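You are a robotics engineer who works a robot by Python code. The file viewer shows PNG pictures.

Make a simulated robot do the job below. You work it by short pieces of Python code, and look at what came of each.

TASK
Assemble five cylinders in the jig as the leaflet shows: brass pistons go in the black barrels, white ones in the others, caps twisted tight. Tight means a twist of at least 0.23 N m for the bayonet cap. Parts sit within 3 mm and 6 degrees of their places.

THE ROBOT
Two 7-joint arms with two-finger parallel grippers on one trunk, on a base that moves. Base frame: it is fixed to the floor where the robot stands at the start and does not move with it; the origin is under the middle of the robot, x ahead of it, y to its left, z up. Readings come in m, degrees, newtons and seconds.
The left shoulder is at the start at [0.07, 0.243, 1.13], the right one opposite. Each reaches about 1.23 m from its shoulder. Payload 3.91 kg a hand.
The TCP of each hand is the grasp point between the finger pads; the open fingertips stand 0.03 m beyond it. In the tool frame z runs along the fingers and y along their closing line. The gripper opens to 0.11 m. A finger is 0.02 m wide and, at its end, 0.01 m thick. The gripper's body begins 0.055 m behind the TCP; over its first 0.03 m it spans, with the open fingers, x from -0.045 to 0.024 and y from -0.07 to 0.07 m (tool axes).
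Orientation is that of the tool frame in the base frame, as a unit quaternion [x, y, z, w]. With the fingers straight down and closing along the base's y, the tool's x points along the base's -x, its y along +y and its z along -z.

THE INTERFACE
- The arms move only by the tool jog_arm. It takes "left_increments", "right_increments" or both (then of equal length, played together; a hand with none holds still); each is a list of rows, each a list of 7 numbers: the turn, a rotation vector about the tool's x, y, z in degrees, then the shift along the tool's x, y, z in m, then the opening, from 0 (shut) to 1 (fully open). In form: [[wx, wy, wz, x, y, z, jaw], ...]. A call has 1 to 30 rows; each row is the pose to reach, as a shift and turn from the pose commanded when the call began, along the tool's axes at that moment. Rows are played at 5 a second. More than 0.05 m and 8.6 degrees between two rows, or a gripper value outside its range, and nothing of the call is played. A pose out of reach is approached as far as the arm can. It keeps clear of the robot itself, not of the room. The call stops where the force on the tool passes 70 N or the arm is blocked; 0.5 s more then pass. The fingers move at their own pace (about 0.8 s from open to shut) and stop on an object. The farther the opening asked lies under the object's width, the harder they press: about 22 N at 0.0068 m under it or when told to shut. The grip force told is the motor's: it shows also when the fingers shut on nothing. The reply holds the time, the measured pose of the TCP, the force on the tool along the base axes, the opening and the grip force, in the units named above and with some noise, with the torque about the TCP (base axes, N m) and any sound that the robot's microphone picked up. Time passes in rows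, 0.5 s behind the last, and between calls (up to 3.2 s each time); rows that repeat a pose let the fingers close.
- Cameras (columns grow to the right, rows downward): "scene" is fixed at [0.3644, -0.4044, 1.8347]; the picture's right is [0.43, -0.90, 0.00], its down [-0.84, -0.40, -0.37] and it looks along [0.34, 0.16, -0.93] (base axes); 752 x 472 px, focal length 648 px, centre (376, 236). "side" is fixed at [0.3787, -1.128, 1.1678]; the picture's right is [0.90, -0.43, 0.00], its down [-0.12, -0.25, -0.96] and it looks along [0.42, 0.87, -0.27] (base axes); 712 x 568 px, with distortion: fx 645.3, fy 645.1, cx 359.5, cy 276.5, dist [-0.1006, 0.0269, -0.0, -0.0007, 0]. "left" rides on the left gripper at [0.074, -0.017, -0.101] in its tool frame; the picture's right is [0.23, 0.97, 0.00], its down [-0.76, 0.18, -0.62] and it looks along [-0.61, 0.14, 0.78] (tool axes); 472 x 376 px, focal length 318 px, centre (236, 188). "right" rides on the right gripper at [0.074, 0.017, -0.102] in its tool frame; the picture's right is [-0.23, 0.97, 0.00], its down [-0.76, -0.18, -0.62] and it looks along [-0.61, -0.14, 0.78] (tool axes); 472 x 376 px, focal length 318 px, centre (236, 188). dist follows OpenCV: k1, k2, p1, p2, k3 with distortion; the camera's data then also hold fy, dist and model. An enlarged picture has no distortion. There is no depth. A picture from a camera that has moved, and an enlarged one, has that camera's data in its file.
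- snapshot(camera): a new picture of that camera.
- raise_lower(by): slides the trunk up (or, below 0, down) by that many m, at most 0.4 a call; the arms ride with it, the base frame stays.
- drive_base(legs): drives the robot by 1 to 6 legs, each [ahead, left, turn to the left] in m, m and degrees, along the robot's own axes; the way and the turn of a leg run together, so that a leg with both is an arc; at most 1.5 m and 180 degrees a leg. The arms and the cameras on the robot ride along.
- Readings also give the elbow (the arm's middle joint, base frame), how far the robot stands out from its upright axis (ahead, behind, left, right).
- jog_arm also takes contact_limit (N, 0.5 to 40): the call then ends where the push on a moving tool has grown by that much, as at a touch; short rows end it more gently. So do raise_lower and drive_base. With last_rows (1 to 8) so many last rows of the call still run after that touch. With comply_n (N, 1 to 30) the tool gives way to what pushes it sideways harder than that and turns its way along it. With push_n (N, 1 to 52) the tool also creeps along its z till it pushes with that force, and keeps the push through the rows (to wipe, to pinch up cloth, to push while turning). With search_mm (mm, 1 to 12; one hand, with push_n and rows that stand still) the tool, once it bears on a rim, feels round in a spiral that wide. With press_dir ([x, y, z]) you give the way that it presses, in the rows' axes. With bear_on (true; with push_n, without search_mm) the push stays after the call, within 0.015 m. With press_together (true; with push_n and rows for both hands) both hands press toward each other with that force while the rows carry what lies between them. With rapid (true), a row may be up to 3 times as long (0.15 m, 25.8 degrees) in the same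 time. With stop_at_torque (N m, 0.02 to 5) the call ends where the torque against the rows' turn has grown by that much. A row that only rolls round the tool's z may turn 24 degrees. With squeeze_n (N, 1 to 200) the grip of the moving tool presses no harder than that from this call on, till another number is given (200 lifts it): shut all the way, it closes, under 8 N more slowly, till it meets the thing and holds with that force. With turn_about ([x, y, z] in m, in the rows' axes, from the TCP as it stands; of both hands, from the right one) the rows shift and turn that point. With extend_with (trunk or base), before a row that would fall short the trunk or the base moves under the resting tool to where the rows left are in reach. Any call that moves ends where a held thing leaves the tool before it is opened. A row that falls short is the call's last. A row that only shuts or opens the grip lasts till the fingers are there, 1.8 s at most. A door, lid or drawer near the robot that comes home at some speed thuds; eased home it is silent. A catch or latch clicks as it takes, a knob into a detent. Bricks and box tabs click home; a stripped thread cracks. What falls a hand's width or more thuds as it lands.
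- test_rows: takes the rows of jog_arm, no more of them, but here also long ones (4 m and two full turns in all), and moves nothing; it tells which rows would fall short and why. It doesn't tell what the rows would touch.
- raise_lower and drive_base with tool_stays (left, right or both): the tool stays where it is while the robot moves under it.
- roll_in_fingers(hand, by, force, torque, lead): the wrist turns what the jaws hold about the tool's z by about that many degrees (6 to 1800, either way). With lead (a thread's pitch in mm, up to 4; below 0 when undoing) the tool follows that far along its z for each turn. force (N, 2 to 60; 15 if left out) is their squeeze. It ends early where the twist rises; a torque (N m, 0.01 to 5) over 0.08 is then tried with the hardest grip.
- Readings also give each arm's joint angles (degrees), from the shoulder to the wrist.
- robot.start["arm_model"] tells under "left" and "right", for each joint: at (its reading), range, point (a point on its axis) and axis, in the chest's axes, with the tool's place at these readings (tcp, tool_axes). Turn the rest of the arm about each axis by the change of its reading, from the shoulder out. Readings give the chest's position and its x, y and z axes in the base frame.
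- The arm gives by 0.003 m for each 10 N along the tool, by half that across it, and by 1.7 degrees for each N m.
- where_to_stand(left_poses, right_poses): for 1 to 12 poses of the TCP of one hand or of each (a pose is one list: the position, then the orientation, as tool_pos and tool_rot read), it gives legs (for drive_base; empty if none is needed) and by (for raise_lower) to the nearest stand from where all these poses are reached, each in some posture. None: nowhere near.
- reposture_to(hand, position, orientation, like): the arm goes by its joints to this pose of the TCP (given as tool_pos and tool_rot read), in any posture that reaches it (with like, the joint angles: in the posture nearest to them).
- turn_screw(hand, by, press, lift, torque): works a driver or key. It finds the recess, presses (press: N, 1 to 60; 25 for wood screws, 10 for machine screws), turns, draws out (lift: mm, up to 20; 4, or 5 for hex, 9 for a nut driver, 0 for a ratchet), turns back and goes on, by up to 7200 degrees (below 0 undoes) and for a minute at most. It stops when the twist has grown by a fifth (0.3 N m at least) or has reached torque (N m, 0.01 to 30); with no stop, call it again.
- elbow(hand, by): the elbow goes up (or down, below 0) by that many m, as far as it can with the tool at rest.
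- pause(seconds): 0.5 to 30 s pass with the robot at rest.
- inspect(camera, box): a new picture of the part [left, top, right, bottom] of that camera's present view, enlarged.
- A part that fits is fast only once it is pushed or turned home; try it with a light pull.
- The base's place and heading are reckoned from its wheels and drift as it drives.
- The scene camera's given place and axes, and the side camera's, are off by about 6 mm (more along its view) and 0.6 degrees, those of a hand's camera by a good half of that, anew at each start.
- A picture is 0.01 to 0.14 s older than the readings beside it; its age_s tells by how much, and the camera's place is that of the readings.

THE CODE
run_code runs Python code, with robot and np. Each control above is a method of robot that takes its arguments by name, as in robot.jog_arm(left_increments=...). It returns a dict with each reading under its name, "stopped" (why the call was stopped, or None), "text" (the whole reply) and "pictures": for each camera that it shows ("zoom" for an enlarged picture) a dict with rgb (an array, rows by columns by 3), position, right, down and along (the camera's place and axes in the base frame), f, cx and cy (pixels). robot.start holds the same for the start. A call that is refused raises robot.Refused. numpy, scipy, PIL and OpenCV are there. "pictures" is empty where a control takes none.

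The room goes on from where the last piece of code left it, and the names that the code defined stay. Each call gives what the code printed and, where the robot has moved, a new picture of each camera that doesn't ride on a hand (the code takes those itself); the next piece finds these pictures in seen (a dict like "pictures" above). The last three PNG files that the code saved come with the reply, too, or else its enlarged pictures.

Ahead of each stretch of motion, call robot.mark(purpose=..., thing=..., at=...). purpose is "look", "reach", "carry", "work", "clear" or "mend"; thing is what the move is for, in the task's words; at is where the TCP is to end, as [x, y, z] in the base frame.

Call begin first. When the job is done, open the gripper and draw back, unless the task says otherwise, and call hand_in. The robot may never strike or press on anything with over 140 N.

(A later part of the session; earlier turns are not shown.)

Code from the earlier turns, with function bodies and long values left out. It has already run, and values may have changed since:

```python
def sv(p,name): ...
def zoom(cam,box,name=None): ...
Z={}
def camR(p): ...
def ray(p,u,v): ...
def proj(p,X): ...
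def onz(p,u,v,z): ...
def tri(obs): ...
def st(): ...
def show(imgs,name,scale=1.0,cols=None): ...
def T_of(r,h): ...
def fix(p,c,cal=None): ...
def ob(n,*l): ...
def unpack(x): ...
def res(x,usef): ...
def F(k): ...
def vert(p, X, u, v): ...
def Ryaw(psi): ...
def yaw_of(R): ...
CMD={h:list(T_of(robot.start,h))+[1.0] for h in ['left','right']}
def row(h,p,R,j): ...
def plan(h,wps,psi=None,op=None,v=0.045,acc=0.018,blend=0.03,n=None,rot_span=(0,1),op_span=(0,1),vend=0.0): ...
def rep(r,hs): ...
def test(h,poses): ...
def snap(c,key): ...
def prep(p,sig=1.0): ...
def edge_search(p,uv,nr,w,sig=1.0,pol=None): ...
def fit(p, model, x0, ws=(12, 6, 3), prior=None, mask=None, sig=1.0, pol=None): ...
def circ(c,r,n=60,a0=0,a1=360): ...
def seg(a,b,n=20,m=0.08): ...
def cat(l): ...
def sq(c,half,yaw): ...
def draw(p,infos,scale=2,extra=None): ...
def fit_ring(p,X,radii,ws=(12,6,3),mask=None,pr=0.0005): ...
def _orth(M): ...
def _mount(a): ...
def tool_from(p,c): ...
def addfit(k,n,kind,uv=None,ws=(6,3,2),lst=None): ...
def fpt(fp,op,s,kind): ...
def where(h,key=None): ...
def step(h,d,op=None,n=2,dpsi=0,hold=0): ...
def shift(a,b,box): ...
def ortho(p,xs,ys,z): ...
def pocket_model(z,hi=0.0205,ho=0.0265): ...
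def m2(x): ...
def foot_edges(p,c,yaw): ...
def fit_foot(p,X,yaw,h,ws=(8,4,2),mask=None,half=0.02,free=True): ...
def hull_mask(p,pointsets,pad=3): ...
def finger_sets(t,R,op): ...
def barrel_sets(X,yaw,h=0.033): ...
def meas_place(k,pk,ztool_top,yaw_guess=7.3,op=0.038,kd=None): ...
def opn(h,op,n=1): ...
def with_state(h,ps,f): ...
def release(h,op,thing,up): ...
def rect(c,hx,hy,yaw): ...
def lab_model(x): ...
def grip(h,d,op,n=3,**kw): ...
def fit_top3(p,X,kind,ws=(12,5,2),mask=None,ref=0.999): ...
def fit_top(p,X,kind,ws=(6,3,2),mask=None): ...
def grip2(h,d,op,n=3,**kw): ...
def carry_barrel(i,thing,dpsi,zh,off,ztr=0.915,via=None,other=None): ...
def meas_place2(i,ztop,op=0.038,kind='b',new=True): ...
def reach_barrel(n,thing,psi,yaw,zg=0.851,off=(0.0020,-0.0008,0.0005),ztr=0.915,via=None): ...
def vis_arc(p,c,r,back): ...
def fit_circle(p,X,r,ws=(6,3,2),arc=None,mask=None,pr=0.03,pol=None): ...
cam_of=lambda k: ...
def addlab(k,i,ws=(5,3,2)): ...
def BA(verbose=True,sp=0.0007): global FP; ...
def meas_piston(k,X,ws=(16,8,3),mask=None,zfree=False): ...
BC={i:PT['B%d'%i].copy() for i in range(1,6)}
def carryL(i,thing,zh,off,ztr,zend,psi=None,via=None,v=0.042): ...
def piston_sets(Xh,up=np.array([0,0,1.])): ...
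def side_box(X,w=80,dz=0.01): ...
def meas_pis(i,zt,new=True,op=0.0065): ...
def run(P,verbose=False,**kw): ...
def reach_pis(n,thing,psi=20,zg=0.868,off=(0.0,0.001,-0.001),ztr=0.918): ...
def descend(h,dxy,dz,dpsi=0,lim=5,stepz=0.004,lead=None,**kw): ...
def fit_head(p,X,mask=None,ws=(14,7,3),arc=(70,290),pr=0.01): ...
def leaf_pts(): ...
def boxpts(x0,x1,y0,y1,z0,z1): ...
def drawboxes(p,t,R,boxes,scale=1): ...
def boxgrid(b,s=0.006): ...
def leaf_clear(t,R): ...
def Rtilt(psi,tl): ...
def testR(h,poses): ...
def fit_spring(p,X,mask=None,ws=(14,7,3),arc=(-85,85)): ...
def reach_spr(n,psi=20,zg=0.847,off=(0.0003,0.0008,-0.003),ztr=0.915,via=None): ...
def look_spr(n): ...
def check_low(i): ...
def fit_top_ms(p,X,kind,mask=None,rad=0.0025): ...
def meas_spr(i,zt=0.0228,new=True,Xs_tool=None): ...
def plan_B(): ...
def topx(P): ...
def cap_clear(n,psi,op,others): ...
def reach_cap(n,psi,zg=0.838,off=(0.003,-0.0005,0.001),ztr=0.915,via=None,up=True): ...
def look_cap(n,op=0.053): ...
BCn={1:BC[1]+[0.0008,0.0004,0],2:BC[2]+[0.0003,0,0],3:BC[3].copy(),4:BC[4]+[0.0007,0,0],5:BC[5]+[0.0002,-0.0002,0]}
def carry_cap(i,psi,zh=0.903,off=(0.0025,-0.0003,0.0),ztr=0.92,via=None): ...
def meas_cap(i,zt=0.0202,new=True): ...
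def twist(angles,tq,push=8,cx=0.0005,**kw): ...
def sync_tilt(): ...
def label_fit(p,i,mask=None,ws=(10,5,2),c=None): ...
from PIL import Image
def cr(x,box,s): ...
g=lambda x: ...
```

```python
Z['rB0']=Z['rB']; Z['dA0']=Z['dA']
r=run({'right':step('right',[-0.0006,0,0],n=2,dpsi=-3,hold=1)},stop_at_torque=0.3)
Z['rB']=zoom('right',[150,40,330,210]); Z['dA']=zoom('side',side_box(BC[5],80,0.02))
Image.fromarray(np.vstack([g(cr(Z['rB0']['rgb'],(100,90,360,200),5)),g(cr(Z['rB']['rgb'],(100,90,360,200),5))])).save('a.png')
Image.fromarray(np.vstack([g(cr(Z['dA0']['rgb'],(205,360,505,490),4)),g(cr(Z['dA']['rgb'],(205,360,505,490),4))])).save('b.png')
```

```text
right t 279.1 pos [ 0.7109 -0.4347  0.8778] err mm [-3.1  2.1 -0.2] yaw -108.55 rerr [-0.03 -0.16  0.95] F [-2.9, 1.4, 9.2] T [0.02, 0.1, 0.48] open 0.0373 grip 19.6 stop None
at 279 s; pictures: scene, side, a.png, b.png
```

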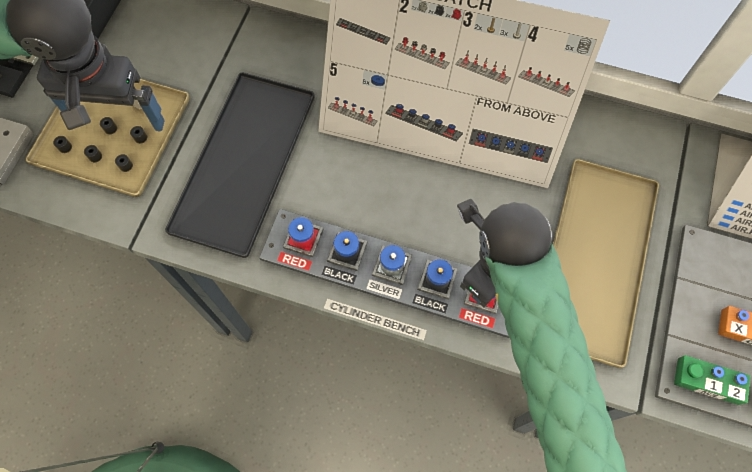

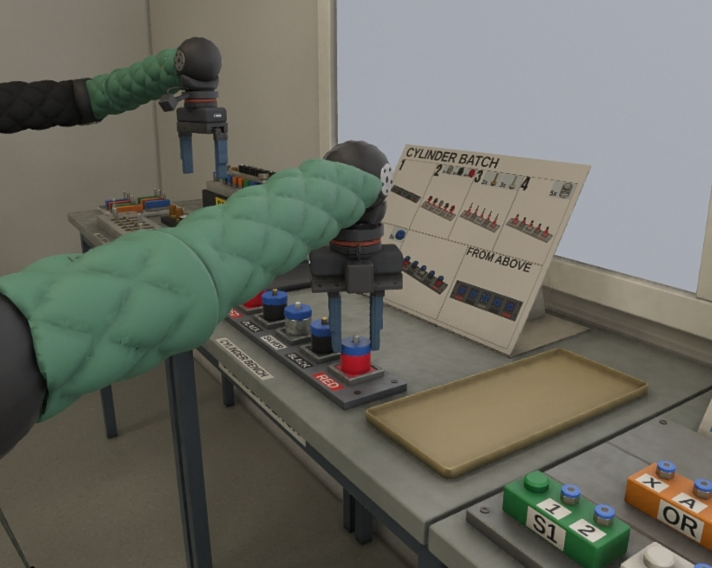

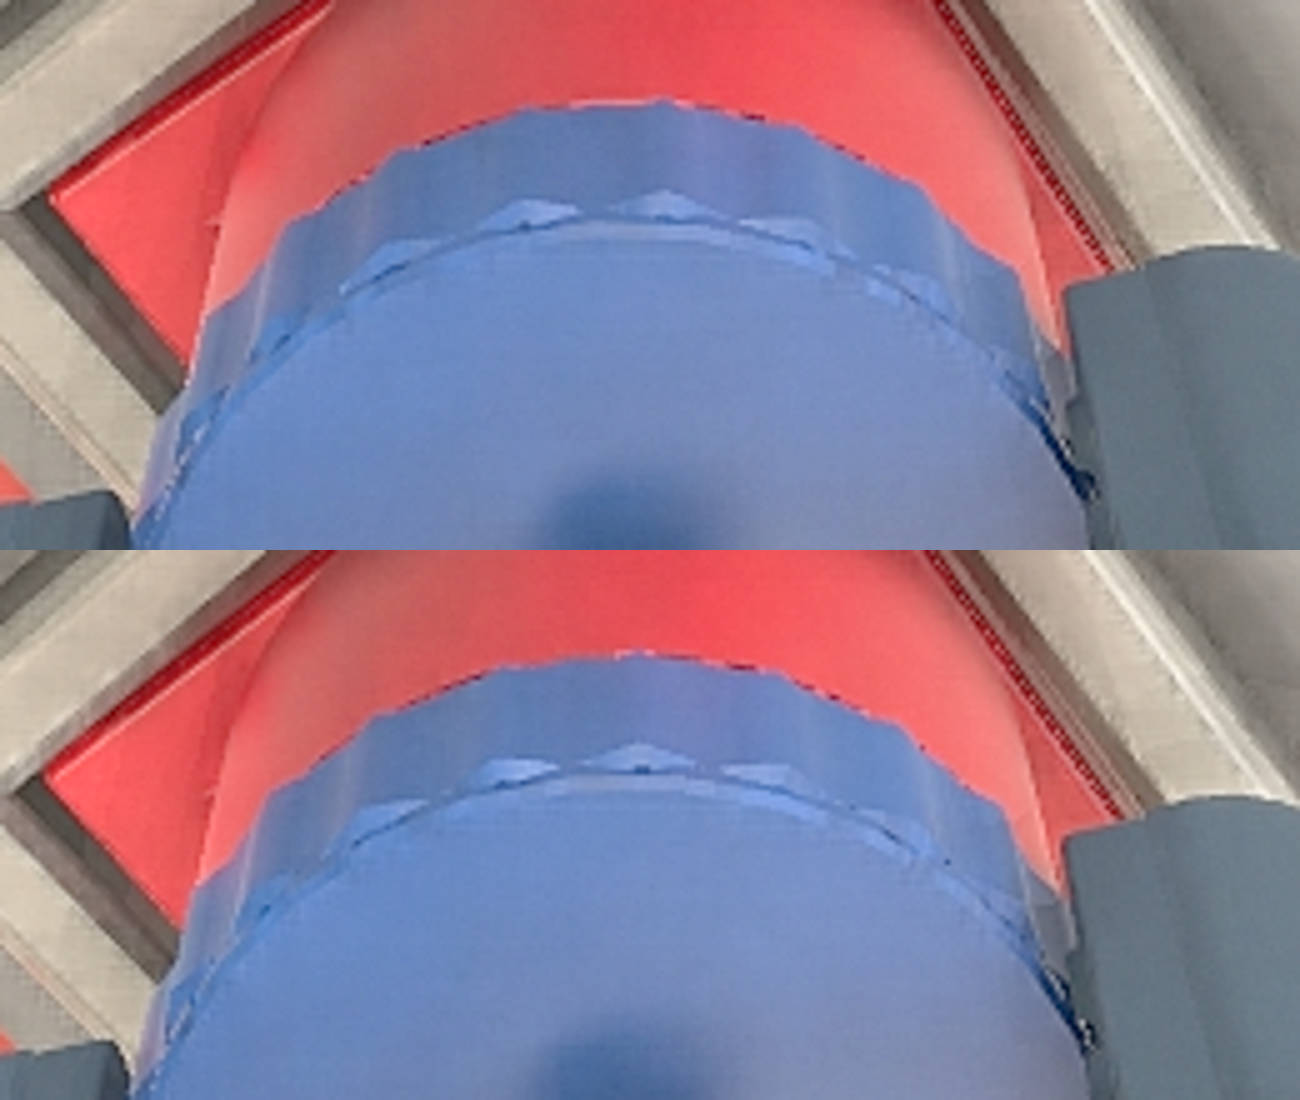

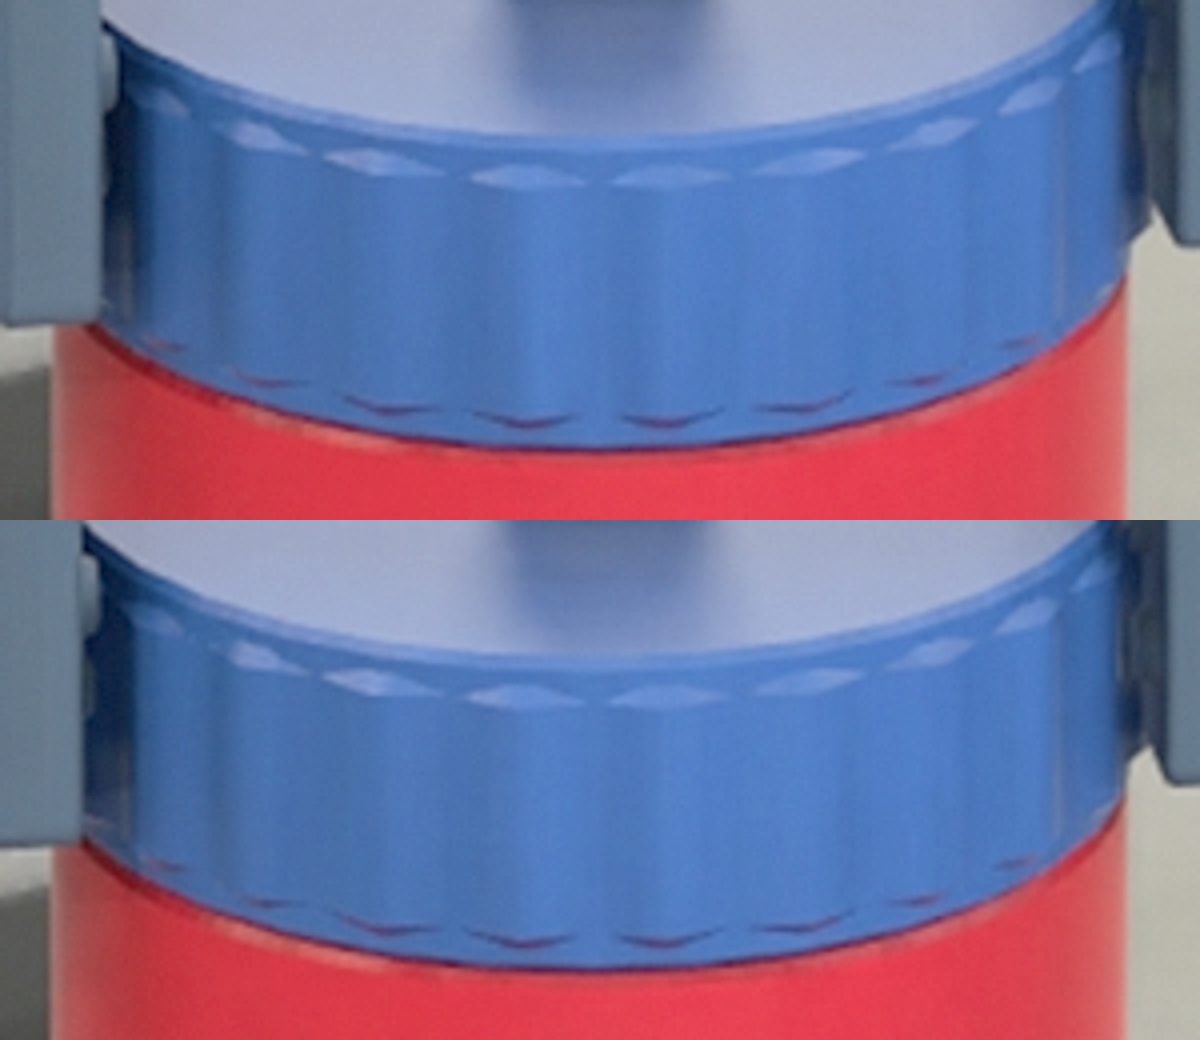

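```python
robot.mark(purpose='clear',thing='cap',at=[0.68,-0.58,1.02])
r=run({'right':opn('right',0.056)})
c=CMD['right'][0]
r=run({'right':plan('right',[[c[0],c[1],0.95],[0.68,-0.58,1.02]],psi=-95,op=0.11,v=0.04,acc=0.011,blend=0.03,rot_span=(0.3,0.9),op_span=(0.25,0.8))})
Z['s1']=zoom('scene',[270,200,400,290]); Z['s2']=zoom('scene',[390,235,520,335]); Z['d1']=zoom('side',[232,268,322,340]); Z['d2']=zoom('side',[295,305,390,385])
show([Z['s1'],Z['s2']],'a.png'); show([Z['d1'],Z['d2']],'b.png')
Z['s3']=zoom('scene',[320,0,610,190]); sv(Z['s3'],'c.png')
```

```text
right t 280.9 pos [ 0.7104 -0.436   0.8773] err mm [-3.6  0.8 -0.7] yaw -108.23 rerr [ 0.04 -0.25  1.27] F [-0.7, -0.1, -0.2] T [0.02, 0.01, 0.0] open 0.0561 grip 0.1 stop None
right t 283.2 pos [ 0.6771 -0.5793  1.0148] err mm [-2.9  0.7 -5.2] yaw -94.87 rerr [-0.24  0.09  0.13] F [0.5, -0.3, 0.1] T [0.0, -0.01, 0.02] open 0.1097 grip 0.1 stop None
at 283 s; pictures: scene, side, a.png, b.png, c.png
```

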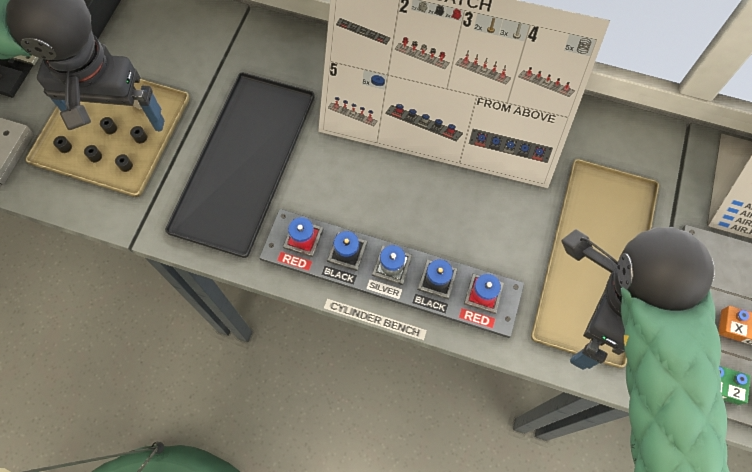

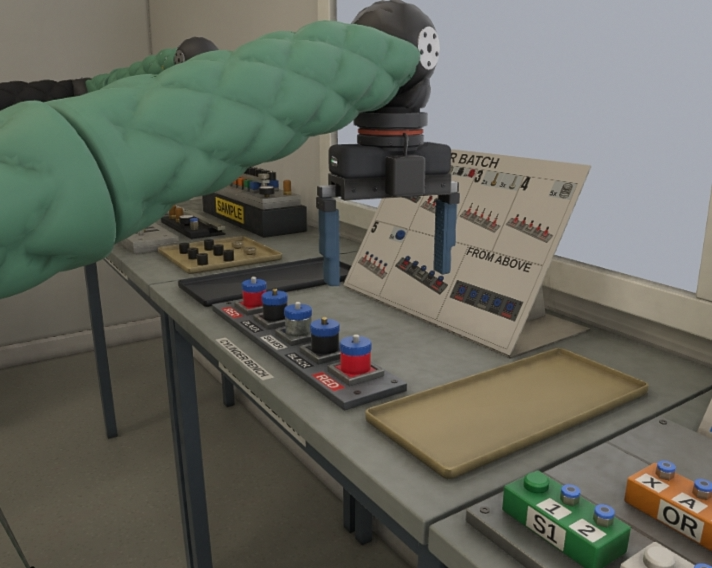

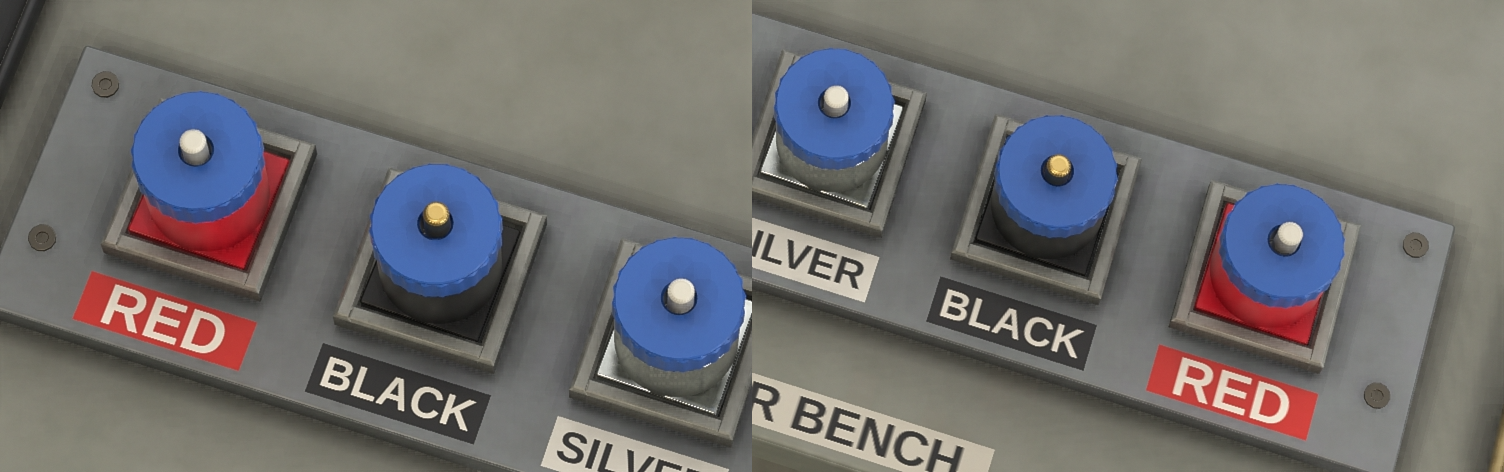

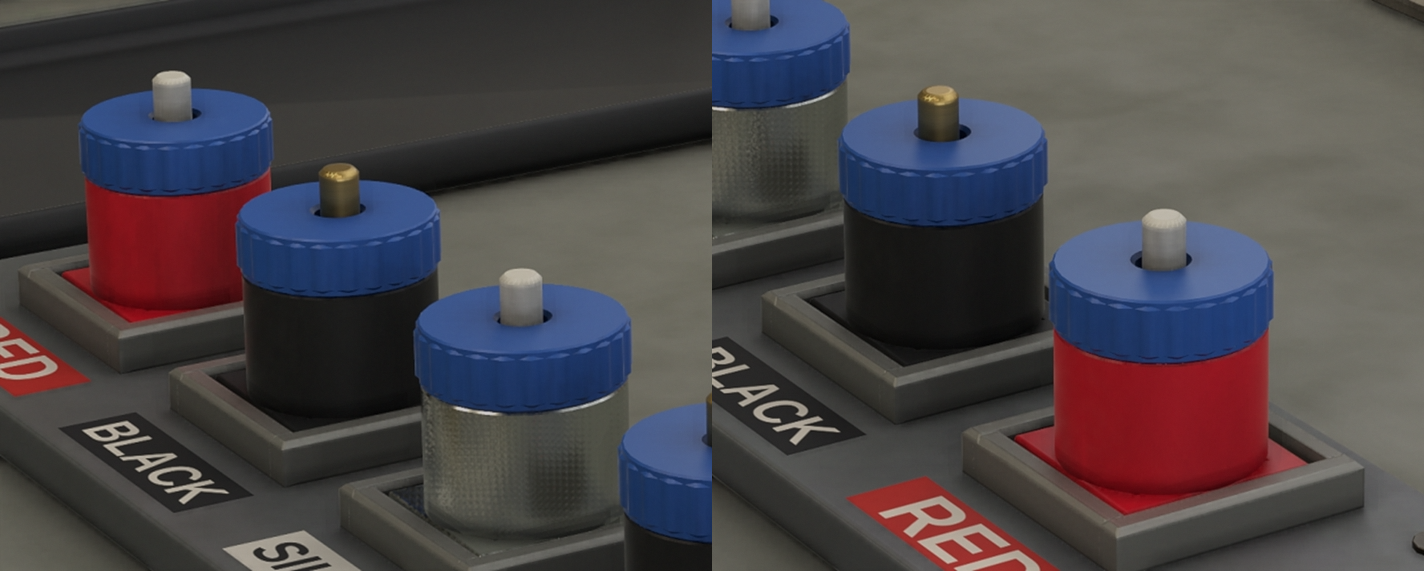

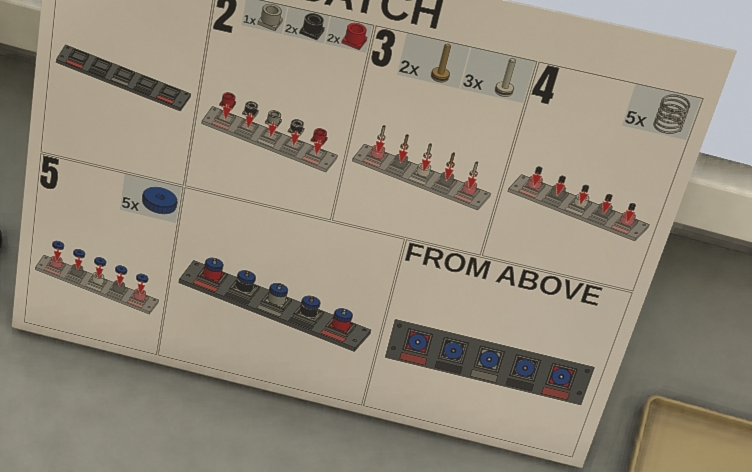

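Request:
hand_in()

```text
Handed in.
```

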